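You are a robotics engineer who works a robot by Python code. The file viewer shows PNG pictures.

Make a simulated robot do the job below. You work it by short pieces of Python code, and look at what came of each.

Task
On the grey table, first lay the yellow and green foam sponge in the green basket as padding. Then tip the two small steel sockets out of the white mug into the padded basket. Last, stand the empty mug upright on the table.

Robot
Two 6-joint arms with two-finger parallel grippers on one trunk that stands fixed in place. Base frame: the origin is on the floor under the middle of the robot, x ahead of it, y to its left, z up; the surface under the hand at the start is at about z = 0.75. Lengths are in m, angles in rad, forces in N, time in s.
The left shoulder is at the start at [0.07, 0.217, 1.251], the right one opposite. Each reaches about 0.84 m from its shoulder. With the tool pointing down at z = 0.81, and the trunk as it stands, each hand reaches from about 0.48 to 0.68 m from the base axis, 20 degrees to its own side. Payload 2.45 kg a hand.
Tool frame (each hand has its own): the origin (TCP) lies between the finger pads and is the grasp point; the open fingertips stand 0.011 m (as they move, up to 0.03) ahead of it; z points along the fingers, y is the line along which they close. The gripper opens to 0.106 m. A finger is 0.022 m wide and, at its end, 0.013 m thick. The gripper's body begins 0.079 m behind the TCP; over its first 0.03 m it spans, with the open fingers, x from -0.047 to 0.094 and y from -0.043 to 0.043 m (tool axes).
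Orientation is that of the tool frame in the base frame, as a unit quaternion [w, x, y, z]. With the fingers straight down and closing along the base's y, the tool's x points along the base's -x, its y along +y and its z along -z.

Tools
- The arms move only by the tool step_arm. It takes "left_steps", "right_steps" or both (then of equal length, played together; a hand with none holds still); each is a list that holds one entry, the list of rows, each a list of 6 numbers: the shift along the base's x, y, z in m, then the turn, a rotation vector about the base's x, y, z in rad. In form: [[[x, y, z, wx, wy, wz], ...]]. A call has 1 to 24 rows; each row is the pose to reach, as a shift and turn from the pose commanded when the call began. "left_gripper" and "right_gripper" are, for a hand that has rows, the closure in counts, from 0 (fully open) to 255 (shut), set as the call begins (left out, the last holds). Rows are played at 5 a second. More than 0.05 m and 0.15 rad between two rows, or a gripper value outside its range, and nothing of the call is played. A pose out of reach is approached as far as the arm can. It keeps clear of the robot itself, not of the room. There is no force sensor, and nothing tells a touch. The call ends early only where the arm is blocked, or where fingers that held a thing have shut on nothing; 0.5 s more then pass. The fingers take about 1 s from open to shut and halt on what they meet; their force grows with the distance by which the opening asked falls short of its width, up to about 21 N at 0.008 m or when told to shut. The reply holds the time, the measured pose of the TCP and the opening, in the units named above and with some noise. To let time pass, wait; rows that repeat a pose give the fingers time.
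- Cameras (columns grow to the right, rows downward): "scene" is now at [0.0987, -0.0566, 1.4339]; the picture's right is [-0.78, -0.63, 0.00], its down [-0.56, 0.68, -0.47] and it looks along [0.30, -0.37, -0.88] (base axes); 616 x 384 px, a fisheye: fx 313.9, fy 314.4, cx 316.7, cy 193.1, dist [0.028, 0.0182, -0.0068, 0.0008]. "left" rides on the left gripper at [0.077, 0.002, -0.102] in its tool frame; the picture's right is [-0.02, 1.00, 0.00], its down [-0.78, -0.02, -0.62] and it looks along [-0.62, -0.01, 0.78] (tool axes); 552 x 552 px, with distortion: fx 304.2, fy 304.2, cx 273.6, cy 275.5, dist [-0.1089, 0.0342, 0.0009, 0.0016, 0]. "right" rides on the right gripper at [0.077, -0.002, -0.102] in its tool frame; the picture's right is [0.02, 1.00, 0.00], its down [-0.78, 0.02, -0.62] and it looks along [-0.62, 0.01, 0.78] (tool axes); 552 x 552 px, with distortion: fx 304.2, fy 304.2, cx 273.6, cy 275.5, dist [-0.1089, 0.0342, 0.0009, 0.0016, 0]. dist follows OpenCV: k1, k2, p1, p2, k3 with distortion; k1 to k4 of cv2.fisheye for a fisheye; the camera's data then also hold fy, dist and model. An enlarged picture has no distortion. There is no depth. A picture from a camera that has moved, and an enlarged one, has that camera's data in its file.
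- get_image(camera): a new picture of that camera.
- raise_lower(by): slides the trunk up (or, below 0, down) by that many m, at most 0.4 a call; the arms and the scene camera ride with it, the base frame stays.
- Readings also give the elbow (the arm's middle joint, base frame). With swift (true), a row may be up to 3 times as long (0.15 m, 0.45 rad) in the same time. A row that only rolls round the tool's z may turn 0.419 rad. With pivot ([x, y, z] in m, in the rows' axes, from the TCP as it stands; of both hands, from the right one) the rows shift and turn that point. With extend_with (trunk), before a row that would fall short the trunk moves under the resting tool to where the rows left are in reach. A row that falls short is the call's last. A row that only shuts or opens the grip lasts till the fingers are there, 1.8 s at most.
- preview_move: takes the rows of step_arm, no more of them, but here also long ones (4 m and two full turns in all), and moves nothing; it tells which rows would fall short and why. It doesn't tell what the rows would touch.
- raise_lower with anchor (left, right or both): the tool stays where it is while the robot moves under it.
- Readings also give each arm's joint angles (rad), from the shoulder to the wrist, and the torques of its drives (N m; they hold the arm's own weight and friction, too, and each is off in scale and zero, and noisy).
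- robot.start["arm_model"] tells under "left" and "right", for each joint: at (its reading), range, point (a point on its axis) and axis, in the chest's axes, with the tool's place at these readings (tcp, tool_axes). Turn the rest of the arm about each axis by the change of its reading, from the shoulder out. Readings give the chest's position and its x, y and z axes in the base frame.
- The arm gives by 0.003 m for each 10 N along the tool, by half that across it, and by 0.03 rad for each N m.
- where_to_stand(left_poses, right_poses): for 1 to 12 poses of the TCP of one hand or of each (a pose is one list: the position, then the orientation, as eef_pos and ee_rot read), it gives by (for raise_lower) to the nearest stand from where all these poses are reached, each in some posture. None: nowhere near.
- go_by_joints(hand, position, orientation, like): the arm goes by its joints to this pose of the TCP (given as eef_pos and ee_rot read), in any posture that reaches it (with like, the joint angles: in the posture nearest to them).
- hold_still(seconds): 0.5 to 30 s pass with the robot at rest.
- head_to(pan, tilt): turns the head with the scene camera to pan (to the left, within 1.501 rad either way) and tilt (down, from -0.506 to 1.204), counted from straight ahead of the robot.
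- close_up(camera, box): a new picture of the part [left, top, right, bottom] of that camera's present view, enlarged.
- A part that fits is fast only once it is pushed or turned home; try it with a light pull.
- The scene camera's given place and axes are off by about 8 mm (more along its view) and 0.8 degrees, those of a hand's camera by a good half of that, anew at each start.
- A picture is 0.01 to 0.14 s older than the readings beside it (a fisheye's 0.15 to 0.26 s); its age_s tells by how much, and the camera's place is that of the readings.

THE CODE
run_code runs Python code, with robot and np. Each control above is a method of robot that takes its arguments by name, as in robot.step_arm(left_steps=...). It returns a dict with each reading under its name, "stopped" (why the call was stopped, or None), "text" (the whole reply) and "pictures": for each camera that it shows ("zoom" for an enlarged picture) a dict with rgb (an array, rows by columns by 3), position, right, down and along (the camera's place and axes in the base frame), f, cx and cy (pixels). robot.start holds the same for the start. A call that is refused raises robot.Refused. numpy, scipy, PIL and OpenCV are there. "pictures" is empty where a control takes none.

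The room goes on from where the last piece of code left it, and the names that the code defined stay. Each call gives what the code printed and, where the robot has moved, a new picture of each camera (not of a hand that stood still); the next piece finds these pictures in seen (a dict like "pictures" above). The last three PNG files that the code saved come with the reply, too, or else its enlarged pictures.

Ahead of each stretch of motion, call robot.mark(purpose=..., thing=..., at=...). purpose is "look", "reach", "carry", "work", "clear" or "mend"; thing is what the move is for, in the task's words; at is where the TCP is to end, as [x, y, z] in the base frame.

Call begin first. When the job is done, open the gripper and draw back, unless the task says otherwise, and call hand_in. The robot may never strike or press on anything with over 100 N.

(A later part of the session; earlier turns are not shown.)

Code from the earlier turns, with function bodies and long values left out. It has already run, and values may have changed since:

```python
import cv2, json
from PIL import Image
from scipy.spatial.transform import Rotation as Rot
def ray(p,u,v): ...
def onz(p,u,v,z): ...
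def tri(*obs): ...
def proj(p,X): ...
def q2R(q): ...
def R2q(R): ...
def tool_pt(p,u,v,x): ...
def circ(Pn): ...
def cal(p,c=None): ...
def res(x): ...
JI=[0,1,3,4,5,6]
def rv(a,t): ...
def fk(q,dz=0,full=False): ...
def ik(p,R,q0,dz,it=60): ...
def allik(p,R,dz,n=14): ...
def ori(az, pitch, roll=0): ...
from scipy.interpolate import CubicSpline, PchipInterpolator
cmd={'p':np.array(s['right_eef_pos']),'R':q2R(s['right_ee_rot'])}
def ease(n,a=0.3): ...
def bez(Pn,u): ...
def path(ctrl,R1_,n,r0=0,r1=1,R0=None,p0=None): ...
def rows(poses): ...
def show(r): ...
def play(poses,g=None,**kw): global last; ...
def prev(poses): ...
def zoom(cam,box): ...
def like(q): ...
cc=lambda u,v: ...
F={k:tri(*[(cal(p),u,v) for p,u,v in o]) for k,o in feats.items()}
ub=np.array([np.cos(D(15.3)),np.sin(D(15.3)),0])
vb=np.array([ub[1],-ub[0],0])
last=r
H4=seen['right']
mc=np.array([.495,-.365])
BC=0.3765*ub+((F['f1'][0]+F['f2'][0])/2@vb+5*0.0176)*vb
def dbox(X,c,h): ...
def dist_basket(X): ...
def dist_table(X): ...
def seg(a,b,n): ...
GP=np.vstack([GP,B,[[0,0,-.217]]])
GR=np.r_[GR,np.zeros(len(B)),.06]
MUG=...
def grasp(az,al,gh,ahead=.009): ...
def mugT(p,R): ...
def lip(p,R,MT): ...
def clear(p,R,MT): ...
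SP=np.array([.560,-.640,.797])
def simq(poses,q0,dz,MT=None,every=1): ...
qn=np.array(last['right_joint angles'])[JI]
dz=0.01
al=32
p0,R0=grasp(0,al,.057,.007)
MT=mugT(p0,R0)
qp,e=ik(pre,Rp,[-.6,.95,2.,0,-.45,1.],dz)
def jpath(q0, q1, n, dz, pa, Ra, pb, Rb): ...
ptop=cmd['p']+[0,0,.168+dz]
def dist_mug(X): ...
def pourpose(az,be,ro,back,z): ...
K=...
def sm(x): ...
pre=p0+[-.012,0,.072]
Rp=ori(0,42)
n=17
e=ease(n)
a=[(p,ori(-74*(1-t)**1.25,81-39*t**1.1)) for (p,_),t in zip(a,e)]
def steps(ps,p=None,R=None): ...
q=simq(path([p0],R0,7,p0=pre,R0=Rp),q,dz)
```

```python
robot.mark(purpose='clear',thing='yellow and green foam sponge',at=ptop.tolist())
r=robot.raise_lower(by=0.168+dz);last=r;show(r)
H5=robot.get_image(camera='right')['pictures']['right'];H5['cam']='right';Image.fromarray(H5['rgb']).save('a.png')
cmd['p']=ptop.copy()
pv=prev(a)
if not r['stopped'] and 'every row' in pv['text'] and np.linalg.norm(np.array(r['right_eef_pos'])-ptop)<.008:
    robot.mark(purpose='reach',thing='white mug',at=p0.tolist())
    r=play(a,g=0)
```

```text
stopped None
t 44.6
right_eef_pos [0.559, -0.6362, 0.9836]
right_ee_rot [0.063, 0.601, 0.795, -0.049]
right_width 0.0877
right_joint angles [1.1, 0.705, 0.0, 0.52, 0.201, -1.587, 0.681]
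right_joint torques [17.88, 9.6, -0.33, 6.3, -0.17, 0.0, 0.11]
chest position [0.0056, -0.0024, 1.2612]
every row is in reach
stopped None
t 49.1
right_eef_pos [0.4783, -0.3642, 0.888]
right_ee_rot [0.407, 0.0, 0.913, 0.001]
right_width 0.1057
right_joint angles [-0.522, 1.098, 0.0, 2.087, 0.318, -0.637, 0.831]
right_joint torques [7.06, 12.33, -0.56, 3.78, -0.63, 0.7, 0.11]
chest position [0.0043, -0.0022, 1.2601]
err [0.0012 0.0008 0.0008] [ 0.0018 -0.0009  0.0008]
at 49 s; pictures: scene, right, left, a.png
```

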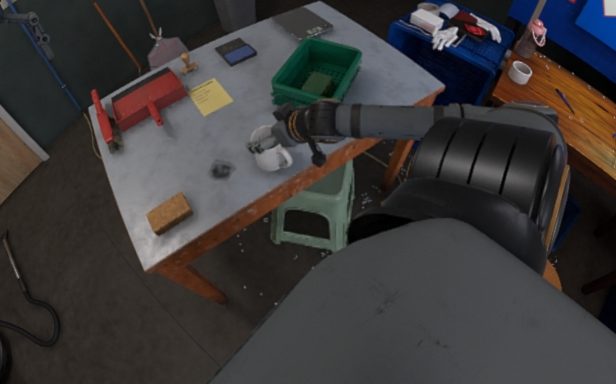

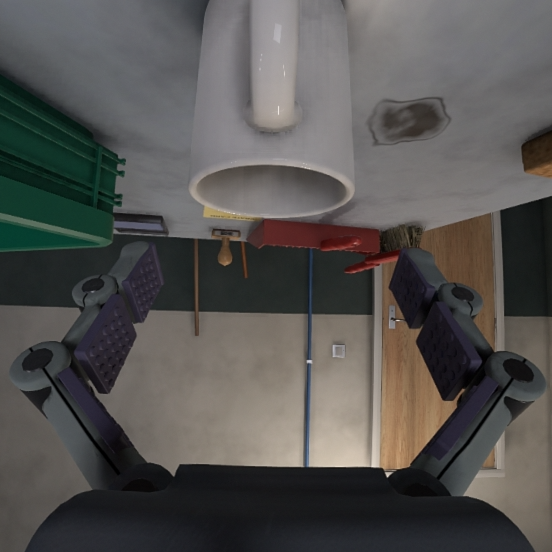

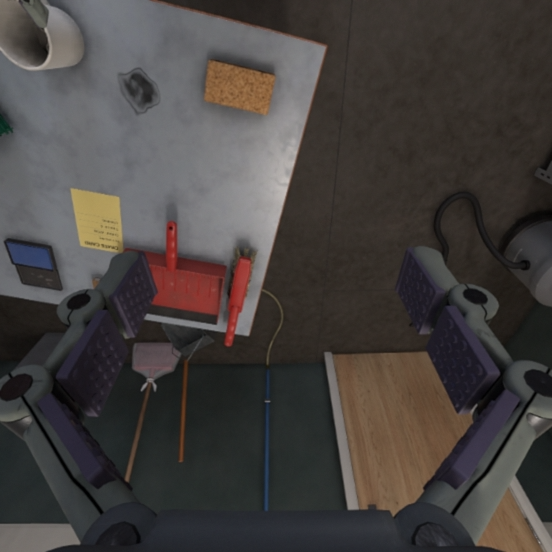

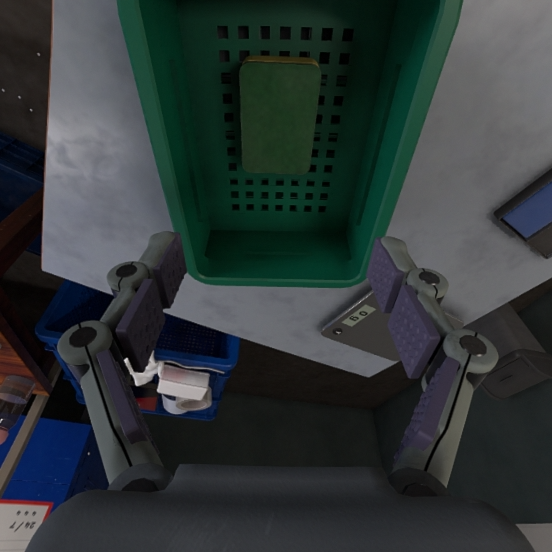

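```python
H6=seen['right'];H6['cam']='right'
rim6=[(189,188),(355,190),(272,217.5),(215,208),(330,209)]
for z in(.846,.85,.854): print(z,circ([onz(cal(H6),*a,z) for a in rim6+[(272,160)]]),circ([onz(H6,*a,z) for a in rim6+[(272,160)]]))
o,d1=ray(cal(H6),189,186);o,d2=ray(cal(H6),355,186);a1,a2=np.arctan2(d1[1],d1[0]),np.arctan2(d2[1],d2[0]);dd=.0398/np.sin((a2-a1)/2);print('centre by tangents',o[:2]+dd*np.array([np.cos((a1+a2)/2),np.sin((a1+a2)/2)]))
print('stain tip',onz(cal(H6),377,100,.7545),F['tip'][0])
sc=[tri((cal(H4),*u),(cal(H5),*v)) for u,v in zip([(192,166),(376,172),(332,332),(217,329)],[(238,61),(322,64),(309,174),(242,172)])];print(sc);print(np.mean([c[0] for c in sc],0))
print('rim far corner',onz(cal(H6),112,243,.845),onz(cal(H6),112,243,.85),onz(cal(H6),112,243,.855))
print('far inner v',[(onz(cal(H5),275,279,z)-BC)@vb for z in(.845,.855)])
S7=zoom('scene',[230,70,350,190])
```

```text
0.846 (array([ 0.4962, -0.3664]), np.float64(0.04076487108632205), np.float64(0.0008502192922438415)) (array([ 0.5057, -0.3649]), np.float64(0.04283242486311568), np.float64(0.0012419673884222166))
0.85 (array([ 0.4845, -0.3664]), np.float64(0.0375901271948717), np.float64(0.0007840047199290135)) (array([ 0.4936, -0.365 ]), np.float64(0.03951208185047048), np.float64(0.001145690846684037))
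0.854 (array([ 0.4728, -0.3663]), np.float64(0.034415383303413906), np.float64(0.0007177901476142608)) (array([ 0.4815, -0.3651]), np.float64(0.036191738837826594), np.float64(0.0010494143049459))
centre by tangents [ 0.4916 -0.3662]
stain tip [ 0.5455 -0.292   0.7545] [ 0.5484 -0.2878  0.7566]
[(array([ 0.5166, -0.6028,  0.795 ]), [0.0004, 0.0004]), (array([ 0.5812, -0.5857,  0.7938]), [0.0001, 0.0001]), (array([ 0.6036, -0.675 ,  0.8036]), [0.0003, 0.0003]), (array([ 0.5413, -0.6917,  0.8037]), [0.0004, 0.0004])]
[ 0.5607 -0.6388  0.799 ]
rim far corner [ 0.6473 -0.5304  0.845 ] [ 0.6185 -0.5146  0.85  ] [ 0.5898 -0.4989  0.855 ]
far inner v [np.float64(0.1264927259721432), np.float64(0.11554718655548886)]
at 49 s; pictures: 038_zoom.png
```

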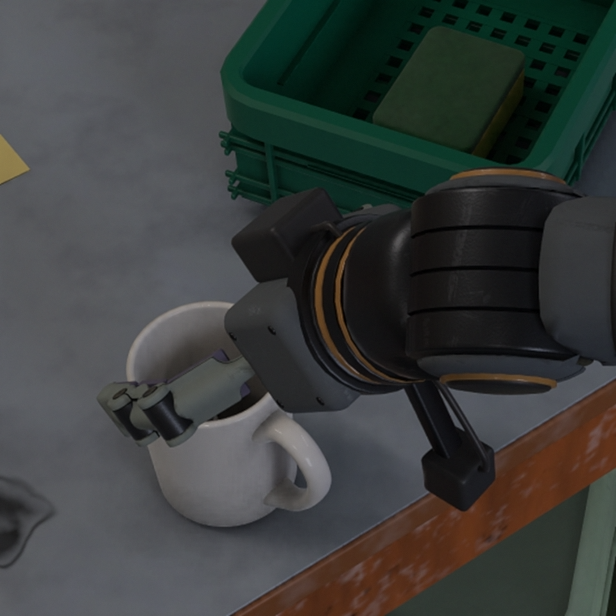

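```python
Rt=q2R(last['right_ee_rot']);pt=np.array(last['right_eef_pos'])
def tool_y(p,u,v,y):
    o,d=ray(p,u,v);o=Rt.T@(o-pt);d=Rt.T@d;return o+d*(y-o[1])/d[1]
for u,v,y in[(235,243,.02),(320,188,-.02),(342,222,-.02),(252,280,.02),(285,232,.02),(460,470,0),(226,322,.043),(290,412,.043),(165,418,.064)]: print((u,v),tool_y(cal(S7),u,v,y))
im=S7['rgb'].copy()
for u,v in proj(cal(S7),pt+GP@Rt.T): cv2.circle(im,(int(u),int(v)),2,(255,0,0),-1)
Image.fromarray(im).save('a.png')
mc=np.array([.4945,-.366])
p0,R0=grasp(0,32,.056,.007);MT=mugT(p0,R0)
ps=path([p0+[-.008,0,.03],p0],R0,7)
pv=prev(ps)
robot.mark(purpose='reach',thing='white mug',at=p0.tolist())
r=play(ps)
if not r['stopped'] and np.linalg.norm(np.array(r['right_eef_pos'])-p0)<.004:
    r=play([(p0,R0)],g=255)
```

```text
(235, 243) [-0.0488  0.02   -0.1024]
(320, 188) [-0.0462 -0.02   -0.1136]
(342, 222) [-0.0302 -0.02   -0.1141]
(252, 280) [-0.032   0.02   -0.0967]
(285, 232) [-0.0482  0.02   -0.1412]
(460, 470) [ 0.0825  0.     -0.1206]
(226, 322) [-0.0274  0.043  -0.1024]
(290, 412) [ 0.0174  0.043  -0.1036]
(165, 418) [ 0.0022  0.064  -0.0408]
every row is in reach
stopped None
t 50.9
right_eef_pos [0.4899, -0.3648, 0.814]
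right_ee_rot [0.485, 0.0, 0.874, -0.002]
right_width 0.1057
right_joint angles [-0.435, 0.628, 0.0, 1.817, 0.195, -0.351, 0.44]
right_joint torques [5.53, 9.21, -0.42, 5.85, -0.33, 0.88, 0.13]
chest position [0.0042, -0.0018, 1.2601]
err [ 0.0013  0.0012 -0.0002] [-0.0035 -0.0009 -0.0019]
stopped None
t 52.2
right_eef_pos [0.4902, -0.3647, 0.8145]
right_ee_rot [0.485, 0.001, 0.875, 0.0]
right_width 0.0765
right_joint angles [-0.435, 0.632, 0.0, 1.819, 0.201, -0.353, 0.438]
right_joint torques [3.02, 8.67, -0.35, 4.68, -0.23, 0.64, 0.14]
chest position [0.0044, -0.002, 1.2601]
err [0.0016 0.0013 0.0003] [ 0.001   0.     -0.0017]
at 52 s; pictures: scene, right, a.png
```

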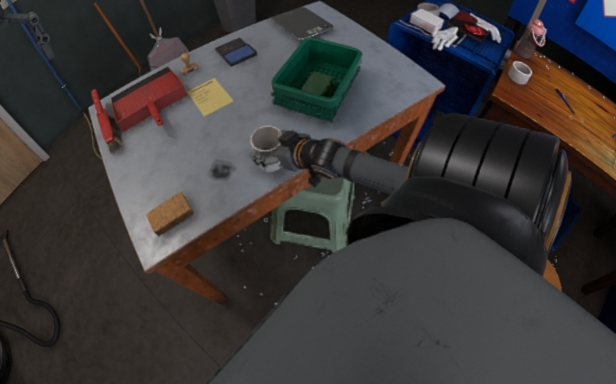

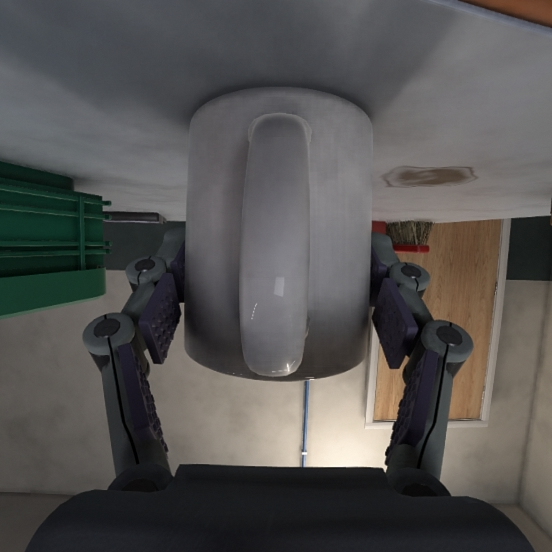

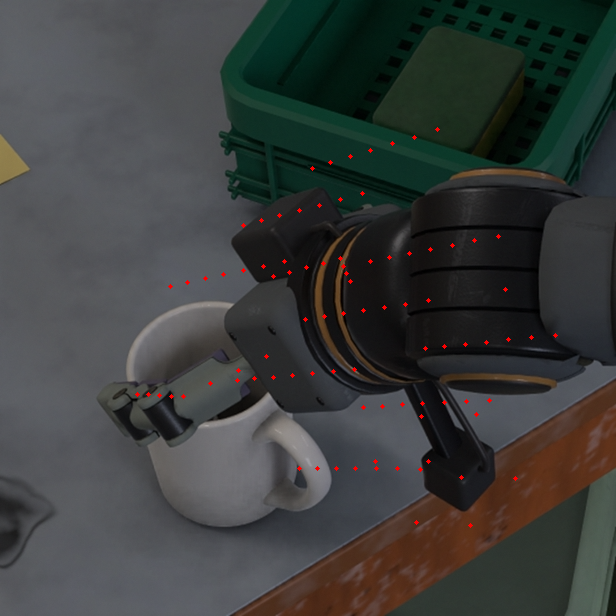

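```python
H7=seen['right'];H7['cam']='right'
o,d1=ray(cal(H7),186,220);o,d2=ray(cal(H7),372,220);a1,a2=np.arctan2(d1[1],d1[0]),np.arctan2(d2[1],d2[0]);dd=.0398/np.sin((a2-a1)/2);print('centre by tangents',o[:2]+dd*np.array([np.cos((a1+a2)/2),np.sin((a1+a2)/2)]))
print('base front',onz(cal(H7),280,87,.7545))
pG=np.array(last['right_eef_pos']);RG=q2R(last['right_ee_rot'])
def dist_basket(X):
    U=np.c_[(X-BC)@ub,(X-BC)@vb,X[:,2]]
    return np.min([dbox(U,[sg*.094,0,.8],[.008,.135,.051]) for sg in(1,-1)]+[dbox(U,[0,sg*.127,.8],[.102,.009,.051]) for sg in(1,-1)],0)
SP=np.array([.5605,-.639,.797])
KEY=np.array([(50,-33,27,.024,.922),(65,-34.5,25.5,.024,.902),(80,-36,24,.023,.884),(100,-38,22,.022,.864),(120,-40,19,.022,.851),(140,-42,15,.021,.847),(165,-45,9,.017,.852)])
KI=PchipInterpolator(KEY[:,0],KEY[:,1:])
def pour(ro):
    az,be,back,z=KI(ro);return pourpose(az,be,ro,back,z)
pe,Re=pour(50)
n=21;e=ease(n)
c=path([p0+[0,0,.16],[.515,-.46,.985],pe+[-.005,.07,.045],pe],Re,n)
carry=[(p,ori(-33*sm((t-.1)/.9),32-5*sm((t-.3)/.7),-50*np.clip((t-.5)/.5,0,1)**1.6)) for (p,_),t in zip(c,e)]
qn=np.array(last['right_joint angles'])[JI]
q=simq(carry,qn,dz,MT);print(steps(carry))
pr=[pour(50+115*t) for t in ease(24,.15)]
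q=simq(pr,q,dz,MT,2);print(steps(pr,pe,Re))
pv=prev(carry)
S8=zoom('scene',[235,105,325,195])
```

```text
centre by tangents [ 0.4957 -0.3632]
base front [ 0.4553 -0.3644  0.7545]
[ 0.489 -0.366  0.818] [-0.43  0.64  1.81  0.23 -0.35  0.43] 0.0001 step 0.02 lip uv 0.008 -0.281 z 0.854 tilt 0 dir 0 clr [0.11  0.13  0.043]
[ 0.489 -0.366  0.828] [-0.44  0.68  1.84  0.2  -0.37  0.48] 0.0000 step 0.06 lip uv 0.008 -0.280 z 0.864 tilt 0 dir 0 clr [0.11  0.13  0.053]
[ 0.489 -0.367  0.844] [-0.46  0.74  1.89  0.17 -0.4   0.58] 0.0000 step 0.10 lip uv 0.008 -0.279 z 0.880 tilt 0 dir 0 clr [0.109 0.129 0.069]
[ 0.49  -0.37   0.864] [-0.49  0.84  1.95  0.13 -0.43  0.73] 0.0000 step 0.15 lip uv 0.008 -0.276 z 0.901 tilt 0 dir 180 clr [0.106 0.125 0.087]
[ 0.491 -0.377  0.888] [-0.53  1.    2.    0.05 -0.46  0.96] 0.0000 step 0.23 lip uv 0.008 -0.269 z 0.924 tilt 0 dir -180 clr [0.103 0.118 0.107]
[ 0.494 -0.389  0.912] [-0.59  1.24  2.04 -0.09 -0.49  1.33] 0.0000 step 0.38 lip uv 0.008 -0.257 z 0.948 tilt 0 dir -2 clr [0.101 0.106 0.129]
[ 0.499 -0.407  0.932] [-0.72  1.57  2.05 -0.3  -0.56  1.87] 0.0054 step 0.54 lip uv 0.007 -0.238 z 0.968 tilt 0 dir 176 clr [0.097 0.09  0.147]
[ 0.504 -0.43   0.947] [-0.61  1.45  2.03 -0.14 -0.5   1.64] 0.0297 step 0.23 lip uv -0.030 -0.228 z 0.983 tilt 0 dir 174 clr [0.094 0.073 0.161]
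[ 0.509 -0.455  0.956] [-0.58  1.46  1.99 -0.1  -0.49  1.64] 0.0392 step 0.04 lip uv -0.031 -0.204 z 0.993 tilt 0 dir 171 clr [0.092 0.059 0.169]
[ 0.514 -0.482  0.962] [-0.55  1.47  1.94 -0.06 -0.48  1.64] 0.0424 step 0.05 lip uv -0.032 -0.179 z 0.998 tilt 1 dir 168 clr [0.092 0.053 0.173]
[ 0.519 -0.509  0.965] [-0.54  1.47  1.88 -0.04 -0.48  1.64] 0.0406 step 0.06 lip uv -0.025 -0.164 z 1.000 tilt 1 dir 144 clr [0.095 0.054 0.174]
[ 0.524 -0.536  0.965] [-0.54  1.49  1.82 -0.04 -0.48  1.64] 0.0340 step 0.06 lip uv -0.003 -0.146 z 0.999 tilt 3 dir 106 clr [0.094 0.054 0.172]
[ 0.528 -0.563  0.963] [-0.53  1.49  1.76 -0.04 -0.48  1.6 ] 0.0227 step 0.06 lip uv 0.004 -0.119 z 0.995 tilt 7 dir 91 clr [0.082 0.048 0.169]
[ 0.533 -0.59   0.96 ] [-0.59  1.57  1.68 -0.09 -0.49  1.67] 0.0028 step 0.08 lip uv 0.007 -0.093 z 0.988 tilt 11 dir 84 clr [0.07  0.045 0.166]
[ 0.537 -0.617  0.956] [-0.8   1.8   1.6  -0.26 -0.51  2.03] 0.0000 step 0.36 lip uv 0.008 -0.067 z 0.979 tilt 17 dir 80 clr [0.064 0.054 0.163]
[ 0.541 -0.643  0.95 ] [-0.94  1.93  1.49 -0.35 -0.52  2.18] 0.0000 step 0.15 lip uv 0.008 -0.042 z 0.968 tilt 23 dir 77 clr [0.063 0.047 0.158]
[ 0.544 -0.666  0.943] [-1.06  2.01  1.39 -0.41 -0.52  2.26] 0.0000 step 0.12 lip uv 0.007 -0.019 z 0.956 tilt 29 dir 76 clr [0.065 0.04  0.146]
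[ 0.546 -0.686  0.936] [-1.15  2.07  1.29 -0.47 -0.51  2.32] 0.0083 step 0.10 lip uv 0.005 -0.001 z 0.943 tilt 35 dir 75 clr [0.064 0.032 0.135]
[ 0.547 -0.701  0.929] [-1.15  2.1   1.21 -0.52 -0.5   2.35] 0.0559 step 0.08 lip uv 0.002 0.013 z 0.932 tilt 39 dir 76 clr [0.057 0.025 0.126]
[ 0.548 -0.709  0.924] [-1.15  2.11  1.17 -0.56 -0.5   2.36] 0.0836 step 0.04 lip uv 0.001 0.021 z 0.925 tilt 42 dir 76 clr [0.053 0.021 0.119]
[ 0.548 -0.712  0.922] [-1.15  2.11  1.15 -0.57 -0.5   2.37] 0.0929 step 0.01 lip uv -0.000 0.024 z 0.922 tilt 43 dir 76 clr [0.051 0.019 0.117]
(np.float64(0.027543094313704327), 0.11574181254175135)
[ 0.548 -0.712  0.922] [-1.15  2.11  1.15 -0.57 -0.5   2.34] 0.0954 step 0.02 lip uv -0.000 0.024 z 0.920 tilt 44 dir 76 clr [0.051 0.018 0.116]
[ 0.55  -0.712  0.917] [-1.15  2.13  1.15 -0.53 -0.53  2.2 ] 0.1113 step 0.09 lip uv -0.000 0.024 z 0.910 tilt 51 dir 77 clr [0.044 0.017 0.108]
[ 0.552 -0.711  0.912] [-1.15  2.15  1.16 -0.47 -0.57  1.99] 0.1288 step 0.10 lip uv 0.000 0.024 z 0.896 tilt 61 dir 79 clr [0.033 0.016 0.099]
[ 0.554 -0.707  0.908] [-1.15  2.17  1.17 -0.41 -0.61  1.78] 0.1424 step 0.11 lip uv 0.000 0.023 z 0.883 tilt 70 dir 81 clr [0.025 0.019 0.093]
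[ 0.556 -0.703  0.904] [-1.15  2.19  1.18 -0.35 -0.65  1.57] 0.1540 step 0.11 lip uv 0.000 0.022 z 0.872 tilt 79 dir 83 clr [0.019 0.022 0.088]
[ 0.558 -0.697  0.902] [-1.15  2.21  1.2  -0.29 -0.7   1.36] 0.1638 step 0.11 lip uv -0.000 0.022 z 0.862 tilt 88 dir 86 clr [0.015 0.027 0.087]
[ 0.56  -0.691  0.9  ] [-1.15  2.23  1.22 -0.24 -0.75  1.15] 0.1739 step 0.10 lip uv 0.000 0.022 z 0.854 tilt 97 dir 89 clr [0.013 0.031 0.087]
[ 0.562 -0.684  0.9  ] [-1.15  2.25  1.24 -0.18 -0.81  0.94] 0.1804 step 0.10 lip uv 0.000 0.022 z 0.850 tilt 106 dir 92 clr [0.014 0.038 0.091]
[ 0.563 -0.675  0.901] [-1.15  2.28  1.27 -0.13 -0.89  0.74] 0.1868 step 0.10 lip uv 0.000 0.021 z 0.847 tilt 115 dir 97 clr [0.018 0.049 0.097]
[ 0.564 -0.666  0.903] [-1.15  2.3   1.3  -0.08 -0.96  0.54] 0.1925 step 0.10 lip uv -0.000 0.021 z 0.847 tilt 123 dir 102 clr [0.017 0.048 0.105]
[ 0.562 -0.658  0.905] [-1.15  2.33  1.33 -0.03 -1.05  0.35] 0.1980 step 0.10 lip uv 0.000 0.019 z 0.849 tilt 131 dir 109 clr [0.015 0.046 0.106]
[ 0.56  -0.651  0.908] [-1.15  2.35  1.35  0.   -1.11  0.2 ] 0.2019 step 0.06 lip uv 0.000 0.017 z 0.852 tilt 136 dir 115 clr [0.016 0.045 0.109]
[ 0.56  -0.65   0.908] [-1.15  2.35  1.35  0.01 -1.12  0.18] 0.2025 step 0.02 lip uv -0.000 0.017 z 0.852 tilt 137 dir 116 clr [0.016 0.044 0.11 ]
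(np.float64(0.004742305399178167), 0.09451788025023956)
right hand would fall short: row 7, 8, 9, 10, 11, 12, 13, 14, 15, 16, 17, 18, 19, 20 (row 7: the arm can't take that pose from this posture; short by 0.008 m and 0.017 rad; another posture of the arm reaches the last pose; with extend_with the robot looks for a place from which the rows are in reach)
at 52 s; pictures: scene, 044_zoom.png
```

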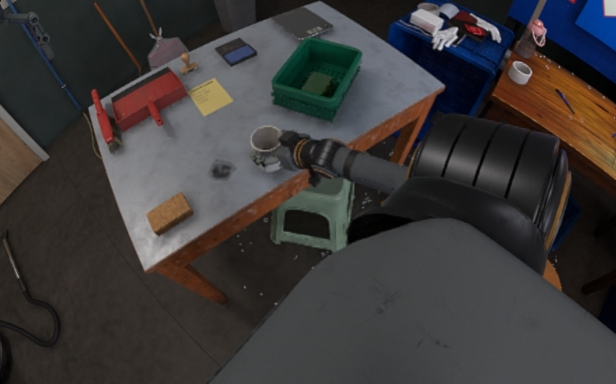

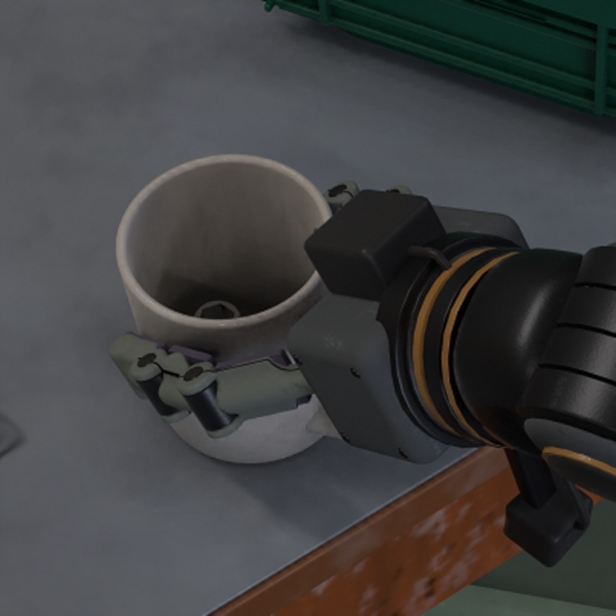

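```python
n=22;e=ease(n)
c=path([p0+[.005,0,.09],[.59,-.37,.97],[.575,-.54,.955],pe+[.005,.06,.04],pe],Re,n)
carry=[(p,ori(-33*sm((t-.05)/.9),32-5*sm((t-.4)/.6),-50*np.clip((t-.52)/.48,0,1)**1.6)) for (p,_),t in zip(c,e)]
q=simq(carry,qn,dz,MT);print(steps(carry))
q=simq(pr,q,dz,MT,2);print(steps(pr,pe,Re))
pv=prev(carry)
```

```text
[ 0.489 -0.366  0.817] [-0.43  0.64  1.81  0.23 -0.35  0.42] 0.0000 step 0.03 lip uv 0.009 -0.281 z 0.854 tilt 0 dir 0 clr [0.11  0.13  0.043]
[ 0.49  -0.366  0.826] [-0.44  0.67  1.84  0.21 -0.37  0.47] 0.0000 step 0.04 lip uv 0.010 -0.280 z 0.863 tilt 0 dir 0 clr [0.11  0.13  0.052]
[ 0.493 -0.366  0.841] [-0.44  0.71  1.88  0.2  -0.4   0.52] 0.0000 step 0.06 lip uv 0.013 -0.279 z 0.877 tilt 0 dir -180 clr [0.109 0.128 0.065]
[ 0.499 -0.368  0.859] [-0.43  0.77  1.91  0.19 -0.44  0.59] 0.0000 step 0.07 lip uv 0.018 -0.276 z 0.895 tilt 0 dir 0 clr [0.106 0.125 0.077]
[ 0.509 -0.373  0.879] [-0.41  0.82  1.94  0.2  -0.49  0.65] 0.0000 step 0.06 lip uv 0.027 -0.269 z 0.916 tilt 0 dir 179 clr [0.101 0.118 0.092]
[ 0.522 -0.382  0.899] [-0.38  0.88  1.96  0.22 -0.54  0.7 ] 0.0000 step 0.05 lip uv 0.036 -0.256 z 0.936 tilt 0 dir -49 clr [0.095 0.105 0.109]
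[ 0.534 -0.398  0.917] [-0.33  0.93  1.95  0.25 -0.58  0.74] 0.0000 step 0.05 lip uv 0.044 -0.238 z 0.953 tilt 0 dir -3 clr [0.088 0.087 0.125]
[ 0.545 -0.418  0.93 ] [-0.3   0.97  1.92  0.27 -0.61  0.78] 0.0000 step 0.04 lip uv 0.049 -0.215 z 0.966 tilt 0 dir 172 clr [0.081 0.067 0.138]
[ 0.553 -0.441  0.939] [-0.26  1.01  1.89  0.29 -0.63  0.82] 0.0000 step 0.04 lip uv 0.050 -0.191 z 0.975 tilt 0 dir -2 clr [0.076 0.049 0.147]
[ 0.558 -0.466  0.945] [-0.24  1.04  1.84  0.3  -0.63  0.86] 0.0000 step 0.04 lip uv 0.015 -0.183 z 0.982 tilt 0 dir 167 clr [0.076 0.037 0.153]
[ 0.562 -0.492  0.95 ] [-0.22  1.07  1.8   0.3  -0.63  0.9 ] 0.0000 step 0.05 lip uv 0.013 -0.159 z 0.986 tilt 0 dir 163 clr [0.079 0.039 0.157]
[ 0.563 -0.518  0.952] [-0.21  1.08  1.75  0.29 -0.63  0.93] 0.0000 step 0.05 lip uv 0.030 -0.150 z 0.988 tilt 1 dir 120 clr [0.085 0.041 0.158]
[ 0.564 -0.544  0.953] [-0.19  1.09  1.69  0.27 -0.62  0.91] 0.0000 step 0.05 lip uv 0.042 -0.126 z 0.987 tilt 4 dir 93 clr [0.075 0.04  0.157]
[ 0.563 -0.57   0.953] [-0.18  1.1   1.64  0.25 -0.6   0.86] 0.0000 step 0.06 lip uv 0.041 -0.101 z 0.984 tilt 7 dir 84 clr [0.064 0.038 0.155]
[ 0.561 -0.597  0.951] [-0.16  1.1   1.57  0.24 -0.58  0.78] 0.0000 step 0.08 lip uv 0.036 -0.077 z 0.979 tilt 12 dir 79 clr [0.057 0.044 0.153]
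[ 0.559 -0.623  0.949] [-0.14  1.09  1.5   0.24 -0.55  0.67] 0.0000 step 0.11 lip uv 0.030 -0.054 z 0.972 tilt 18 dir 76 clr [0.053 0.061 0.152]
[ 0.556 -0.648  0.945] [-0.11  1.08  1.42  0.24 -0.5   0.52] 0.0000 step 0.15 lip uv 0.023 -0.032 z 0.963 tilt 24 dir 75 clr [0.054 0.052 0.153]
[ 0.553 -0.67   0.94 ] [-0.07  1.06  1.34  0.27 -0.45  0.34] 0.0000 step 0.18 lip uv 0.016 -0.013 z 0.953 tilt 30 dir 75 clr [0.058 0.042 0.143]
[ 0.551 -0.688  0.934] [-0.04  1.04  1.26  0.32 -0.4   0.14] 0.0001 step 0.20 lip uv 0.009 0.003 z 0.942 tilt 35 dir 75 clr [0.063 0.033 0.134]
[ 0.549 -0.702  0.928] [-0.    1.02  1.19  0.39 -0.36 -0.05] 0.0001 step 0.19 lip uv 0.004 0.015 z 0.932 tilt 40 dir 75 clr [0.057 0.026 0.125]
[ 0.549 -0.71   0.924] [ 0.03  1.01  1.14  0.44 -0.33 -0.19] 0.0000 step 0.14 lip uv 0.001 0.022 z 0.925 tilt 42 dir 76 clr [0.053 0.021 0.119]
[ 0.548 -0.712  0.922] [ 0.04  1.    1.12  0.46 -0.33 -0.24] 0.0000 step 0.05 lip uv -0.000 0.024 z 0.922 tilt 43 dir 76 clr [0.051 0.019 0.117]
(np.float64(0.026320212541560084), 0.11678054494748345)
[ 0.548 -0.712  0.922] [ 0.04  1.    1.12  0.45 -0.32 -0.25] 0.0000 step 0.01 lip uv -0.000 0.024 z 0.920 tilt 44 dir 76 clr [0.051 0.018 0.116]
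[ 0.55  -0.712  0.917] [ 0.05  0.97  1.11  0.37 -0.32 -0.33] 0.0000 step 0.05 lip uv -0.000 0.024 z 0.910 tilt 51 dir 77 clr [0.044 0.017 0.108]
[ 0.552 -0.711  0.912] [ 0.07  0.94  1.1   0.25 -0.31 -0.43] 0.0000 step 0.06 lip uv 0.000 0.024 z 0.896 tilt 61 dir 79 clr [0.033 0.016 0.099]
[ 0.554 -0.707  0.908] [ 0.08  0.92  1.1   0.12 -0.31 -0.51] 0.0000 step 0.07 lip uv 0.000 0.023 z 0.883 tilt 70 dir 81 clr [0.025 0.019 0.093]
[ 0.556 -0.703  0.904] [ 0.08  0.89  1.1  -0.01 -0.32 -0.59] 0.0000 step 0.06 lip uv 0.000 0.022 z 0.872 tilt 79 dir 83 clr [0.019 0.022 0.088]
[ 0.558 -0.697  0.902] [ 0.09  0.86  1.1  -0.14 -0.34 -0.67] 0.0000 step 0.07 lip uv -0.000 0.022 z 0.862 tilt 88 dir 86 clr [0.015 0.027 0.087]
[ 0.56  -0.691  0.9  ] [ 0.09  0.83  1.11 -0.28 -0.35 -0.74] 0.0000 step 0.07 lip uv 0.000 0.022 z 0.854 tilt 97 dir 89 clr [0.013 0.031 0.087]
[ 0.562 -0.684  0.9  ] [ 0.09  0.8   1.13 -0.42 -0.38 -0.81] 0.0000 step 0.07 lip uv 0.000 0.022 z 0.850 tilt 106 dir 92 clr [0.014 0.038 0.091]
[ 0.563 -0.675  0.901] [ 0.08  0.78  1.15 -0.56 -0.41 -0.88] 0.0000 step 0.07 lip uv 0.000 0.021 z 0.847 tilt 115 dir 97 clr [0.018 0.049 0.097]
[ 0.564 -0.666  0.903] [ 0.07  0.75  1.17 -0.7  -0.45 -0.96] 0.0000 step 0.06 lip uv -0.000 0.021 z 0.847 tilt 123 dir 102 clr [0.017 0.048 0.105]
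[ 0.562 -0.658  0.905] [ 0.06  0.72  1.19 -0.82 -0.5  -1.05] 0.0000 step 0.06 lip uv 0.000 0.019 z 0.849 tilt 131 dir 109 clr [0.015 0.046 0.106]
[ 0.56  -0.651  0.908] [ 0.06  0.7   1.21 -0.9  -0.54 -1.13] 0.0000 step 0.03 lip uv 0.000 0.017 z 0.852 tilt 136 dir 115 clr [0.016 0.045 0.109]
[ 0.56  -0.65   0.908] [ 0.05  0.7   1.21 -0.91 -0.55 -1.14] 0.0000 step 0.01 lip uv -0.000 0.017 z 0.852 tilt 137 dir 116 clr [0.016 0.044 0.11 ]
(np.float64(0.004742305399178167), 0.09451788025023956)
every row is in reach
at 52 s; pictures: scene
```

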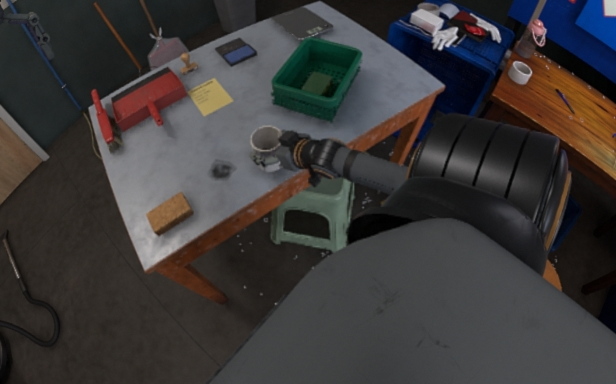

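```python
robot.mark(purpose='carry',thing='white mug',at=pe.tolist())
r=play(carry)
S9=zoom('scene',[270,10,380,120])
pv=prev(pr)
```

```text
stopped None
t 57.8
right_eef_pos [0.5503, -0.7108, 0.9226]
right_ee_rot [0.391, -0.124, 0.844, -0.345]
right_width 0.0765
right_joint angles [0.002, 1.025, 0.0, 1.164, 0.422, -0.337, -0.157]
right_joint torques [11.74, 24.09, -0.36, 4.23, -0.62, 1.24, 0.08]
chest position [0.0047, -0.0037, 1.26]
err [0.002  0.0014 0.0004] [ 0.0041  0.     -0.0029]
every row is in reach
at 58 s; pictures: scene, right, 049_zoom.png
```

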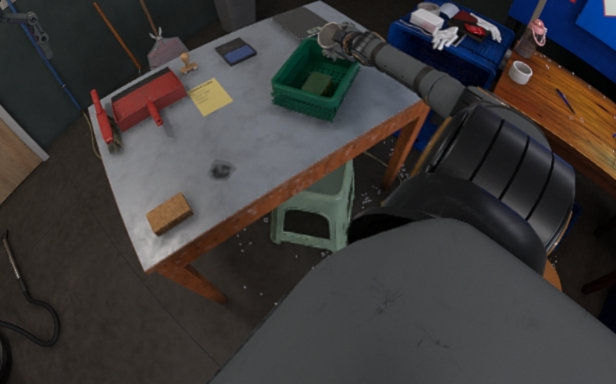

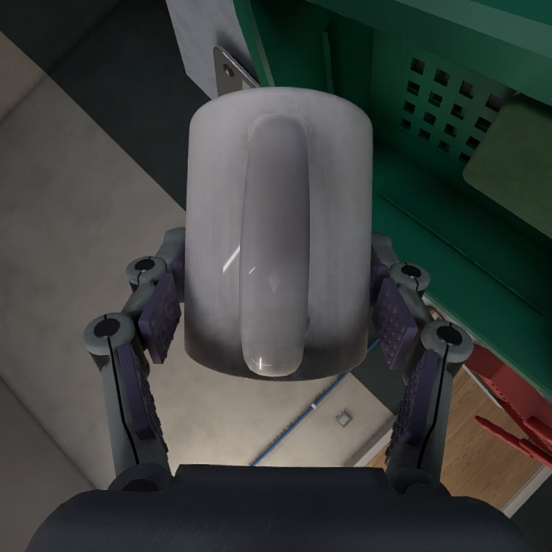

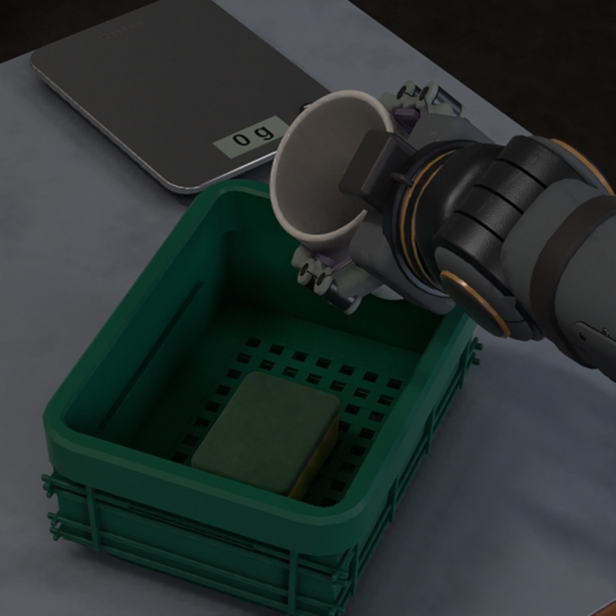

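```python
st=np.array([3,6,7.8,7.8,7.8,7.8,7.2,6.2,5.2,4.5,4.2,4,4,4,4,4,4,4,4,4,4,3.6,2.7,1.2]);ros=50+np.cumsum(st)*115/st.sum()
pr=[pour(min(165,x)) for x in ros];print(steps(pr))
robot.mark(purpose='work',thing='two small steel sockets out of the white mug',at=pr[-1][0].tolist())
r=play(pr)
S10=zoom('scene',[270,20,370,120])
```

```text
(np.float64(0.004705868271587286), 0.13194678874466856)
stopped None
t 63.5
right_eef_pos [0.56, -0.6474, 0.9077]
right_ee_rot [0.167, 0.659, -0.38, 0.627]
right_width 0.0765
right_joint angles [0.03, 0.707, 0.0, 1.248, -0.894, -0.565, -1.15]
right_joint torques [13.03, 17.44, -0.25, 5.55, -1.33, -0.23, 0.01]
chest position [0.0048, -0.0032, 1.2608]
err [-0.0001  0.003  -0.0006] [0.0016 0.0002 0.0019]
at 64 s; pictures: scene, right, 053_zoom.png
```

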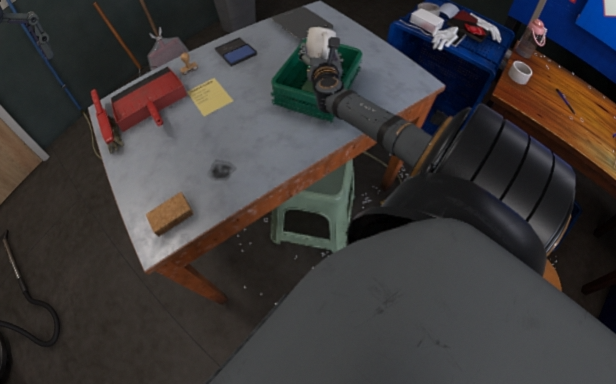

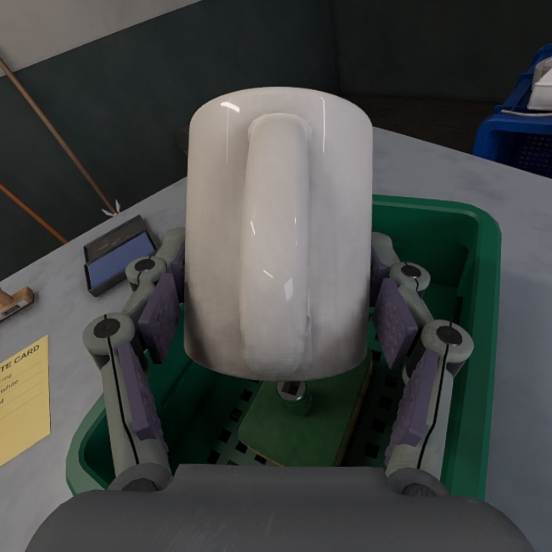

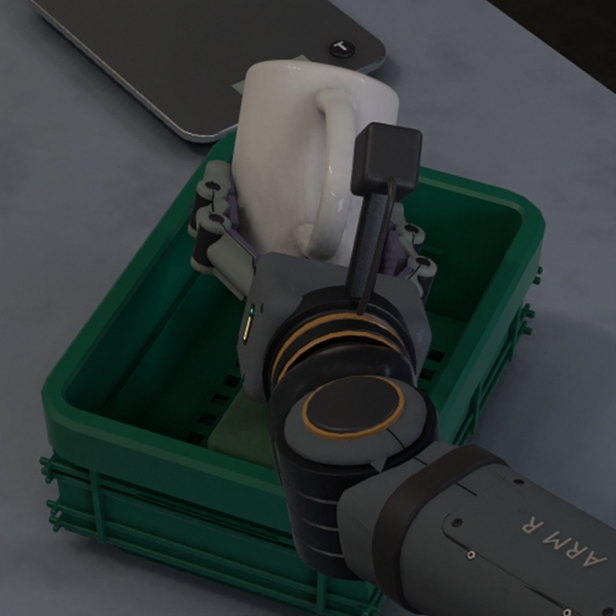

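```python
Z=zoom('right',[225,300,445,490]);Z2=zoom('right',[365,335,445,415])
g=lambda im:Image.fromarray((255*(im/255.)**.6).astype('uint8'))
g(Z['rgb']).save('a.png');g(Z2['rgb']).save('b.png')
```

```text
at 64 s; pictures: a.png, b.png
```

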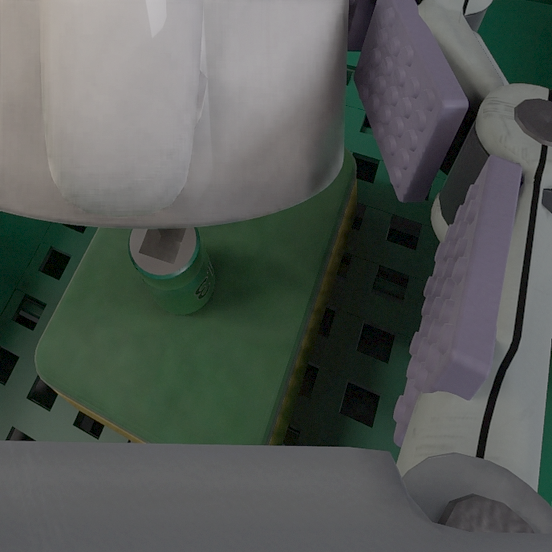

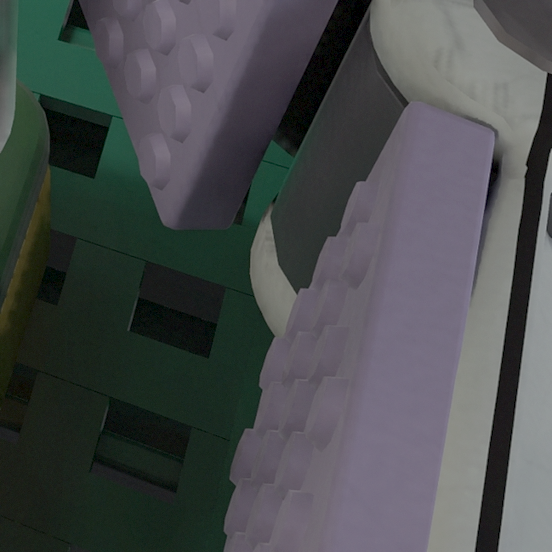

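```python
Z=zoom('right',[60,300,280,500]);Z2=zoom('right',[350,190,510,510]);Z3=zoom('right',[270,370,320,420])
g(Z['rgb']).save('a.png');g(Z2['rgb']).save('b.png');g(Z3['rgb']).save('c.png')
H8=seen['right'];H8['cam']='right'
so=onz(cal(H8),296,403,.797);print('socket',so,(so-SP)@ub,(so-SP)@vb)
n=17;e=ease(n,.2)
pm=np.array([.562,-.635,.952]);Rm=ori(-6,30,-68)
c=path([cmd['p']+[0,0,.04],pm],Rm,n)
back=[(bez([cmd['p'],cmd['p']+[0,0,.04],pm],np.array([t]))[0],ori(-45+39*t**1.5,9+21*(1-(1-t)**1.7),-165+97*t)) for t in e]
qn=np.array(last['right_joint angles'])[JI]
q=simq(back,qn,dz,MT);print(steps(back))
v=cal(S10)['position']-pm;v/=np.linalg.norm(v);print('off axis',np.degrees(np.arccos(v@(Rm@MT[1][:,2]))),Rm.T@v,MT[1][:,2])
```

```text
socket [ 0.5592 -0.6283  0.797 ] 0.0015926969901757914 -0.010679896319114103
[ 0.56 -0.65  0.91] [ 0.05  0.71  1.22 -0.87 -0.55 -1.15] 0.0000 step 0.02 lip uv -0.000 0.016 z 0.853 tilt 136 dir 115 clr [0.018 0.045 0.111]
[ 0.56  -0.65   0.913] [ 0.04  0.73  1.25 -0.78 -0.55 -1.14] 0.0000 step 0.10 lip uv -0.000 0.013 z 0.856 tilt 133 dir 111 clr [0.023 0.048 0.115]
[ 0.56  -0.65   0.917] [ 0.02  0.77  1.29 -0.65 -0.55 -1.13] 0.0000 step 0.13 lip uv -0.000 0.008 z 0.861 tilt 128 dir 108 clr [0.029 0.052 0.121]
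[ 0.56  -0.65   0.922] [-0.    0.81  1.32 -0.51 -0.54 -1.1 ] 0.0000 step 0.13 lip uv 0.001 0.003 z 0.867 tilt 123 dir 104 clr [0.037 0.057 0.126]
[ 0.56  -0.649  0.927] [-0.02  0.85  1.35 -0.38 -0.53 -1.06] 0.0000 step 0.13 lip uv 0.002 -0.003 z 0.872 tilt 117 dir 102 clr [0.044 0.062 0.126]
[ 0.56  -0.649  0.931] [-0.04  0.9   1.37 -0.26 -0.51 -1.02] 0.0000 step 0.12 lip uv 0.003 -0.008 z 0.878 tilt 112 dir 101 clr [0.048 0.067 0.126]
[ 0.56  -0.648  0.934] [-0.07  0.95  1.38 -0.13 -0.48 -0.98] 0.0000 step 0.12 lip uv 0.004 -0.014 z 0.884 tilt 106 dir 100 clr [0.05  0.071 0.127]
[ 0.56  -0.647  0.938] [-0.09  0.99  1.39 -0.01 -0.45 -0.95] 0.0000 step 0.13 lip uv 0.006 -0.020 z 0.890 tilt 101 dir 99 clr [0.052 0.075 0.127]
[ 0.561 -0.646  0.941] [-0.1   1.04  1.39  0.13 -0.41 -0.93] 0.0000 step 0.14 lip uv 0.007 -0.025 z 0.896 tilt 95 dir 99 clr [0.055 0.078 0.128]
[ 0.561 -0.645  0.943] [-0.12  1.08  1.39  0.28 -0.37 -0.94] 0.0000 step 0.15 lip uv 0.008 -0.030 z 0.903 tilt 89 dir 99 clr [0.058 0.079 0.13 ]
[ 0.561 -0.643  0.946] [-0.14  1.11  1.38  0.46 -0.33 -0.98] 0.0001 step 0.18 lip uv 0.009 -0.035 z 0.909 tilt 84 dir 99 clr [0.06  0.077 0.131]
[ 0.561 -0.642  0.948] [-0.14  1.14  1.36  0.7  -0.29 -1.09] 0.0000 step 0.24 lip uv 0.009 -0.040 z 0.915 tilt 78 dir 100 clr [0.063 0.076 0.133]
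[ 0.561 -0.64   0.949] [-0.15  1.16  1.33  0.99 -0.27 -1.27] 0.0000 step 0.29 lip uv 0.010 -0.045 z 0.922 tilt 72 dir 101 clr [0.066 0.076 0.134]
[ 0.562 -0.639  0.951] [-0.14  1.18  1.3   1.31 -0.28 -1.49] 0.0000 step 0.32 lip uv 0.009 -0.049 z 0.928 tilt 67 dir 102 clr [0.069 0.075 0.136]
[ 0.562 -0.637  0.951] [-0.12  1.18  1.27  1.58 -0.31 -1.68] 0.0001 step 0.27 lip uv 0.009 -0.052 z 0.933 tilt 62 dir 103 clr [0.072 0.072 0.138]
[ 0.562 -0.635  0.952] [-0.11  1.17  1.24  1.73 -0.34 -1.79] 0.0000 step 0.15 lip uv 0.009 -0.055 z 0.937 tilt 59 dir 104 clr [0.074 0.07  0.14 ]
[ 0.562 -0.635  0.952] [-0.1   1.17  1.23  1.78 -0.36 -1.82] 0.0000 step 0.05 lip uv 0.009 -0.055 z 0.938 tilt 57 dir 105 clr [0.075 0.069 0.14 ]
(np.float64(0.0047287015464631274), 0.11891195645541797)
off axis 19.66726286432918 [-0.6218  0.0444 -0.7819] [-0.848   0.     -0.5299]
at 64 s; pictures: a.png, b.png, c.png
```

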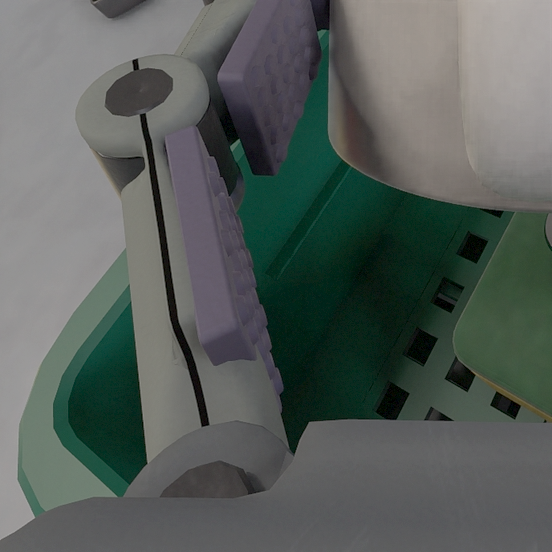

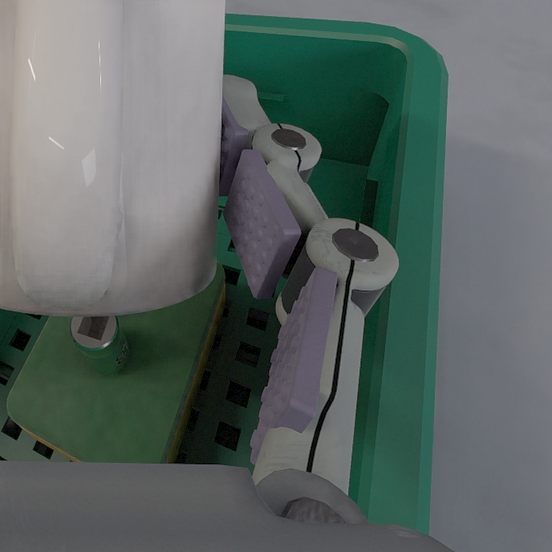

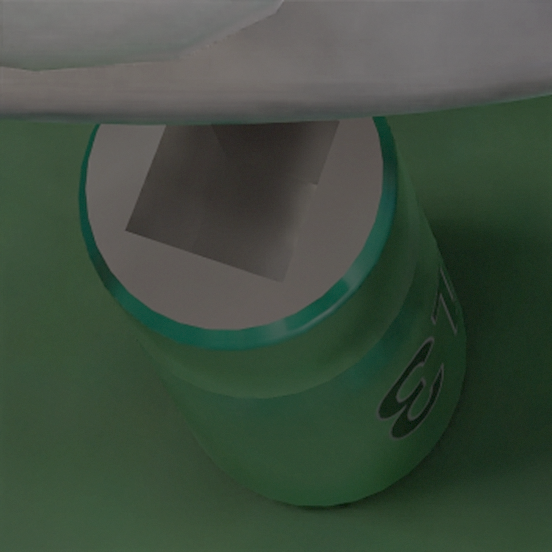

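```python
n=17;e=ease(n,.2)
pm=np.array([.565,-.575,.957]);Rm=ori(-8,33,-66)
back=[(bez([cmd['p'],cmd['p']+[0,0,.045],pm+[0,-.045,0],pm],np.array([t]))[0],ori(-45+37*t**1.5,9+24*(1-(1-t)**1.7),-165+99*t)) for t in e]
q=simq(back,qn,dz,MT,2);print(steps(back))
pv=prev(back)
if 'every row' in pv['text']:
    robot.mark(purpose='carry',thing='white mug',at=p0.tolist())
    r=play(back)
    u,v=proj(cal(S10 if False else {**r['pictures'].get('scene',seen['scene']),'cam':'scene'}),pm)[0]
    S11=zoom('scene',[u-50,max(0,v-30),u+50,max(0,v-30)+100]);g(S11['rgb']).save('a.png')
```

```text
[ 0.56 -0.65  0.91] [ 0.05  0.71  1.23 -0.87 -0.55 -1.15] 0.0000 step 0.03 lip uv -0.000 0.016 z 0.854 tilt 135 dir 115 clr [0.019 0.046 0.112]
[ 0.56  -0.649  0.923] [ 0.01  0.78  1.31 -0.59 -0.57 -1.16] 0.0000 step 0.15 lip uv 0.000 0.007 z 0.867 tilt 127 dir 108 clr [0.035 0.056 0.127]
[ 0.561 -0.645  0.936] [-0.03  0.88  1.39 -0.3  -0.58 -1.1 ] 0.0000 step 0.14 lip uv 0.004 -0.008 z 0.882 tilt 116 dir 102 clr [0.054 0.069 0.135]
[ 0.562 -0.637  0.945] [-0.07  0.97  1.45 -0.05 -0.56 -1.01] 0.0000 step 0.12 lip uv 0.009 -0.026 z 0.895 tilt 105 dir 99 clr [0.062 0.076 0.137]
[ 0.563 -0.627  0.951] [-0.11  1.06  1.48  0.18 -0.52 -0.92] 0.0000 step 0.11 lip uv 0.015 -0.044 z 0.908 tilt 93 dir 98 clr [0.068 0.073 0.138]
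[ 0.564 -0.614  0.954] [-0.15  1.14  1.5   0.4  -0.47 -0.84] 0.0000 step 0.11 lip uv 0.021 -0.064 z 0.920 tilt 81 dir 97 clr [0.072 0.072 0.14 ]
[ 0.565 -0.599  0.956] [-0.19  1.2   1.5   0.65 -0.41 -0.82] 0.0000 step 0.13 lip uv 0.026 -0.084 z 0.931 tilt 70 dir 98 clr [0.061 0.074 0.142]
[ 0.565 -0.583  0.957] [-0.22  1.25  1.5   0.94 -0.35 -0.88] 0.0001 step 0.14 lip uv 0.030 -0.104 z 0.941 tilt 59 dir 99 clr [0.052 0.065 0.145]
[ 0.565 -0.575  0.957] [-0.23  1.26  1.5   1.09 -0.33 -0.94] 0.0000 step 0.04 lip uv 0.031 -0.113 z 0.945 tilt 55 dir 100 clr [0.051 0.061 0.146]
(np.float64(0.00826902858800409), 0.12263656616411195)
every row is in reach
stopped None
t 68.0
right_eef_pos [0.5665, -0.5733, 0.9553]
right_ee_rot [0.383, -0.426, 0.768, -0.286]
right_width 0.0765
right_joint angles [-0.271, 1.293, 0.0, 1.527, 1.042, -0.3, -0.85]
right_joint torques [10.54, 20.85, -0.51, 2.27, -0.25, 1.53, 0.06]
chest position [0.0046, -0.0035, 1.2608]
err [ 0.0015  0.0017 -0.0017] [ 0.0031 -0.0025  0.0024]
at 68 s; pictures: scene, right, a.png
```

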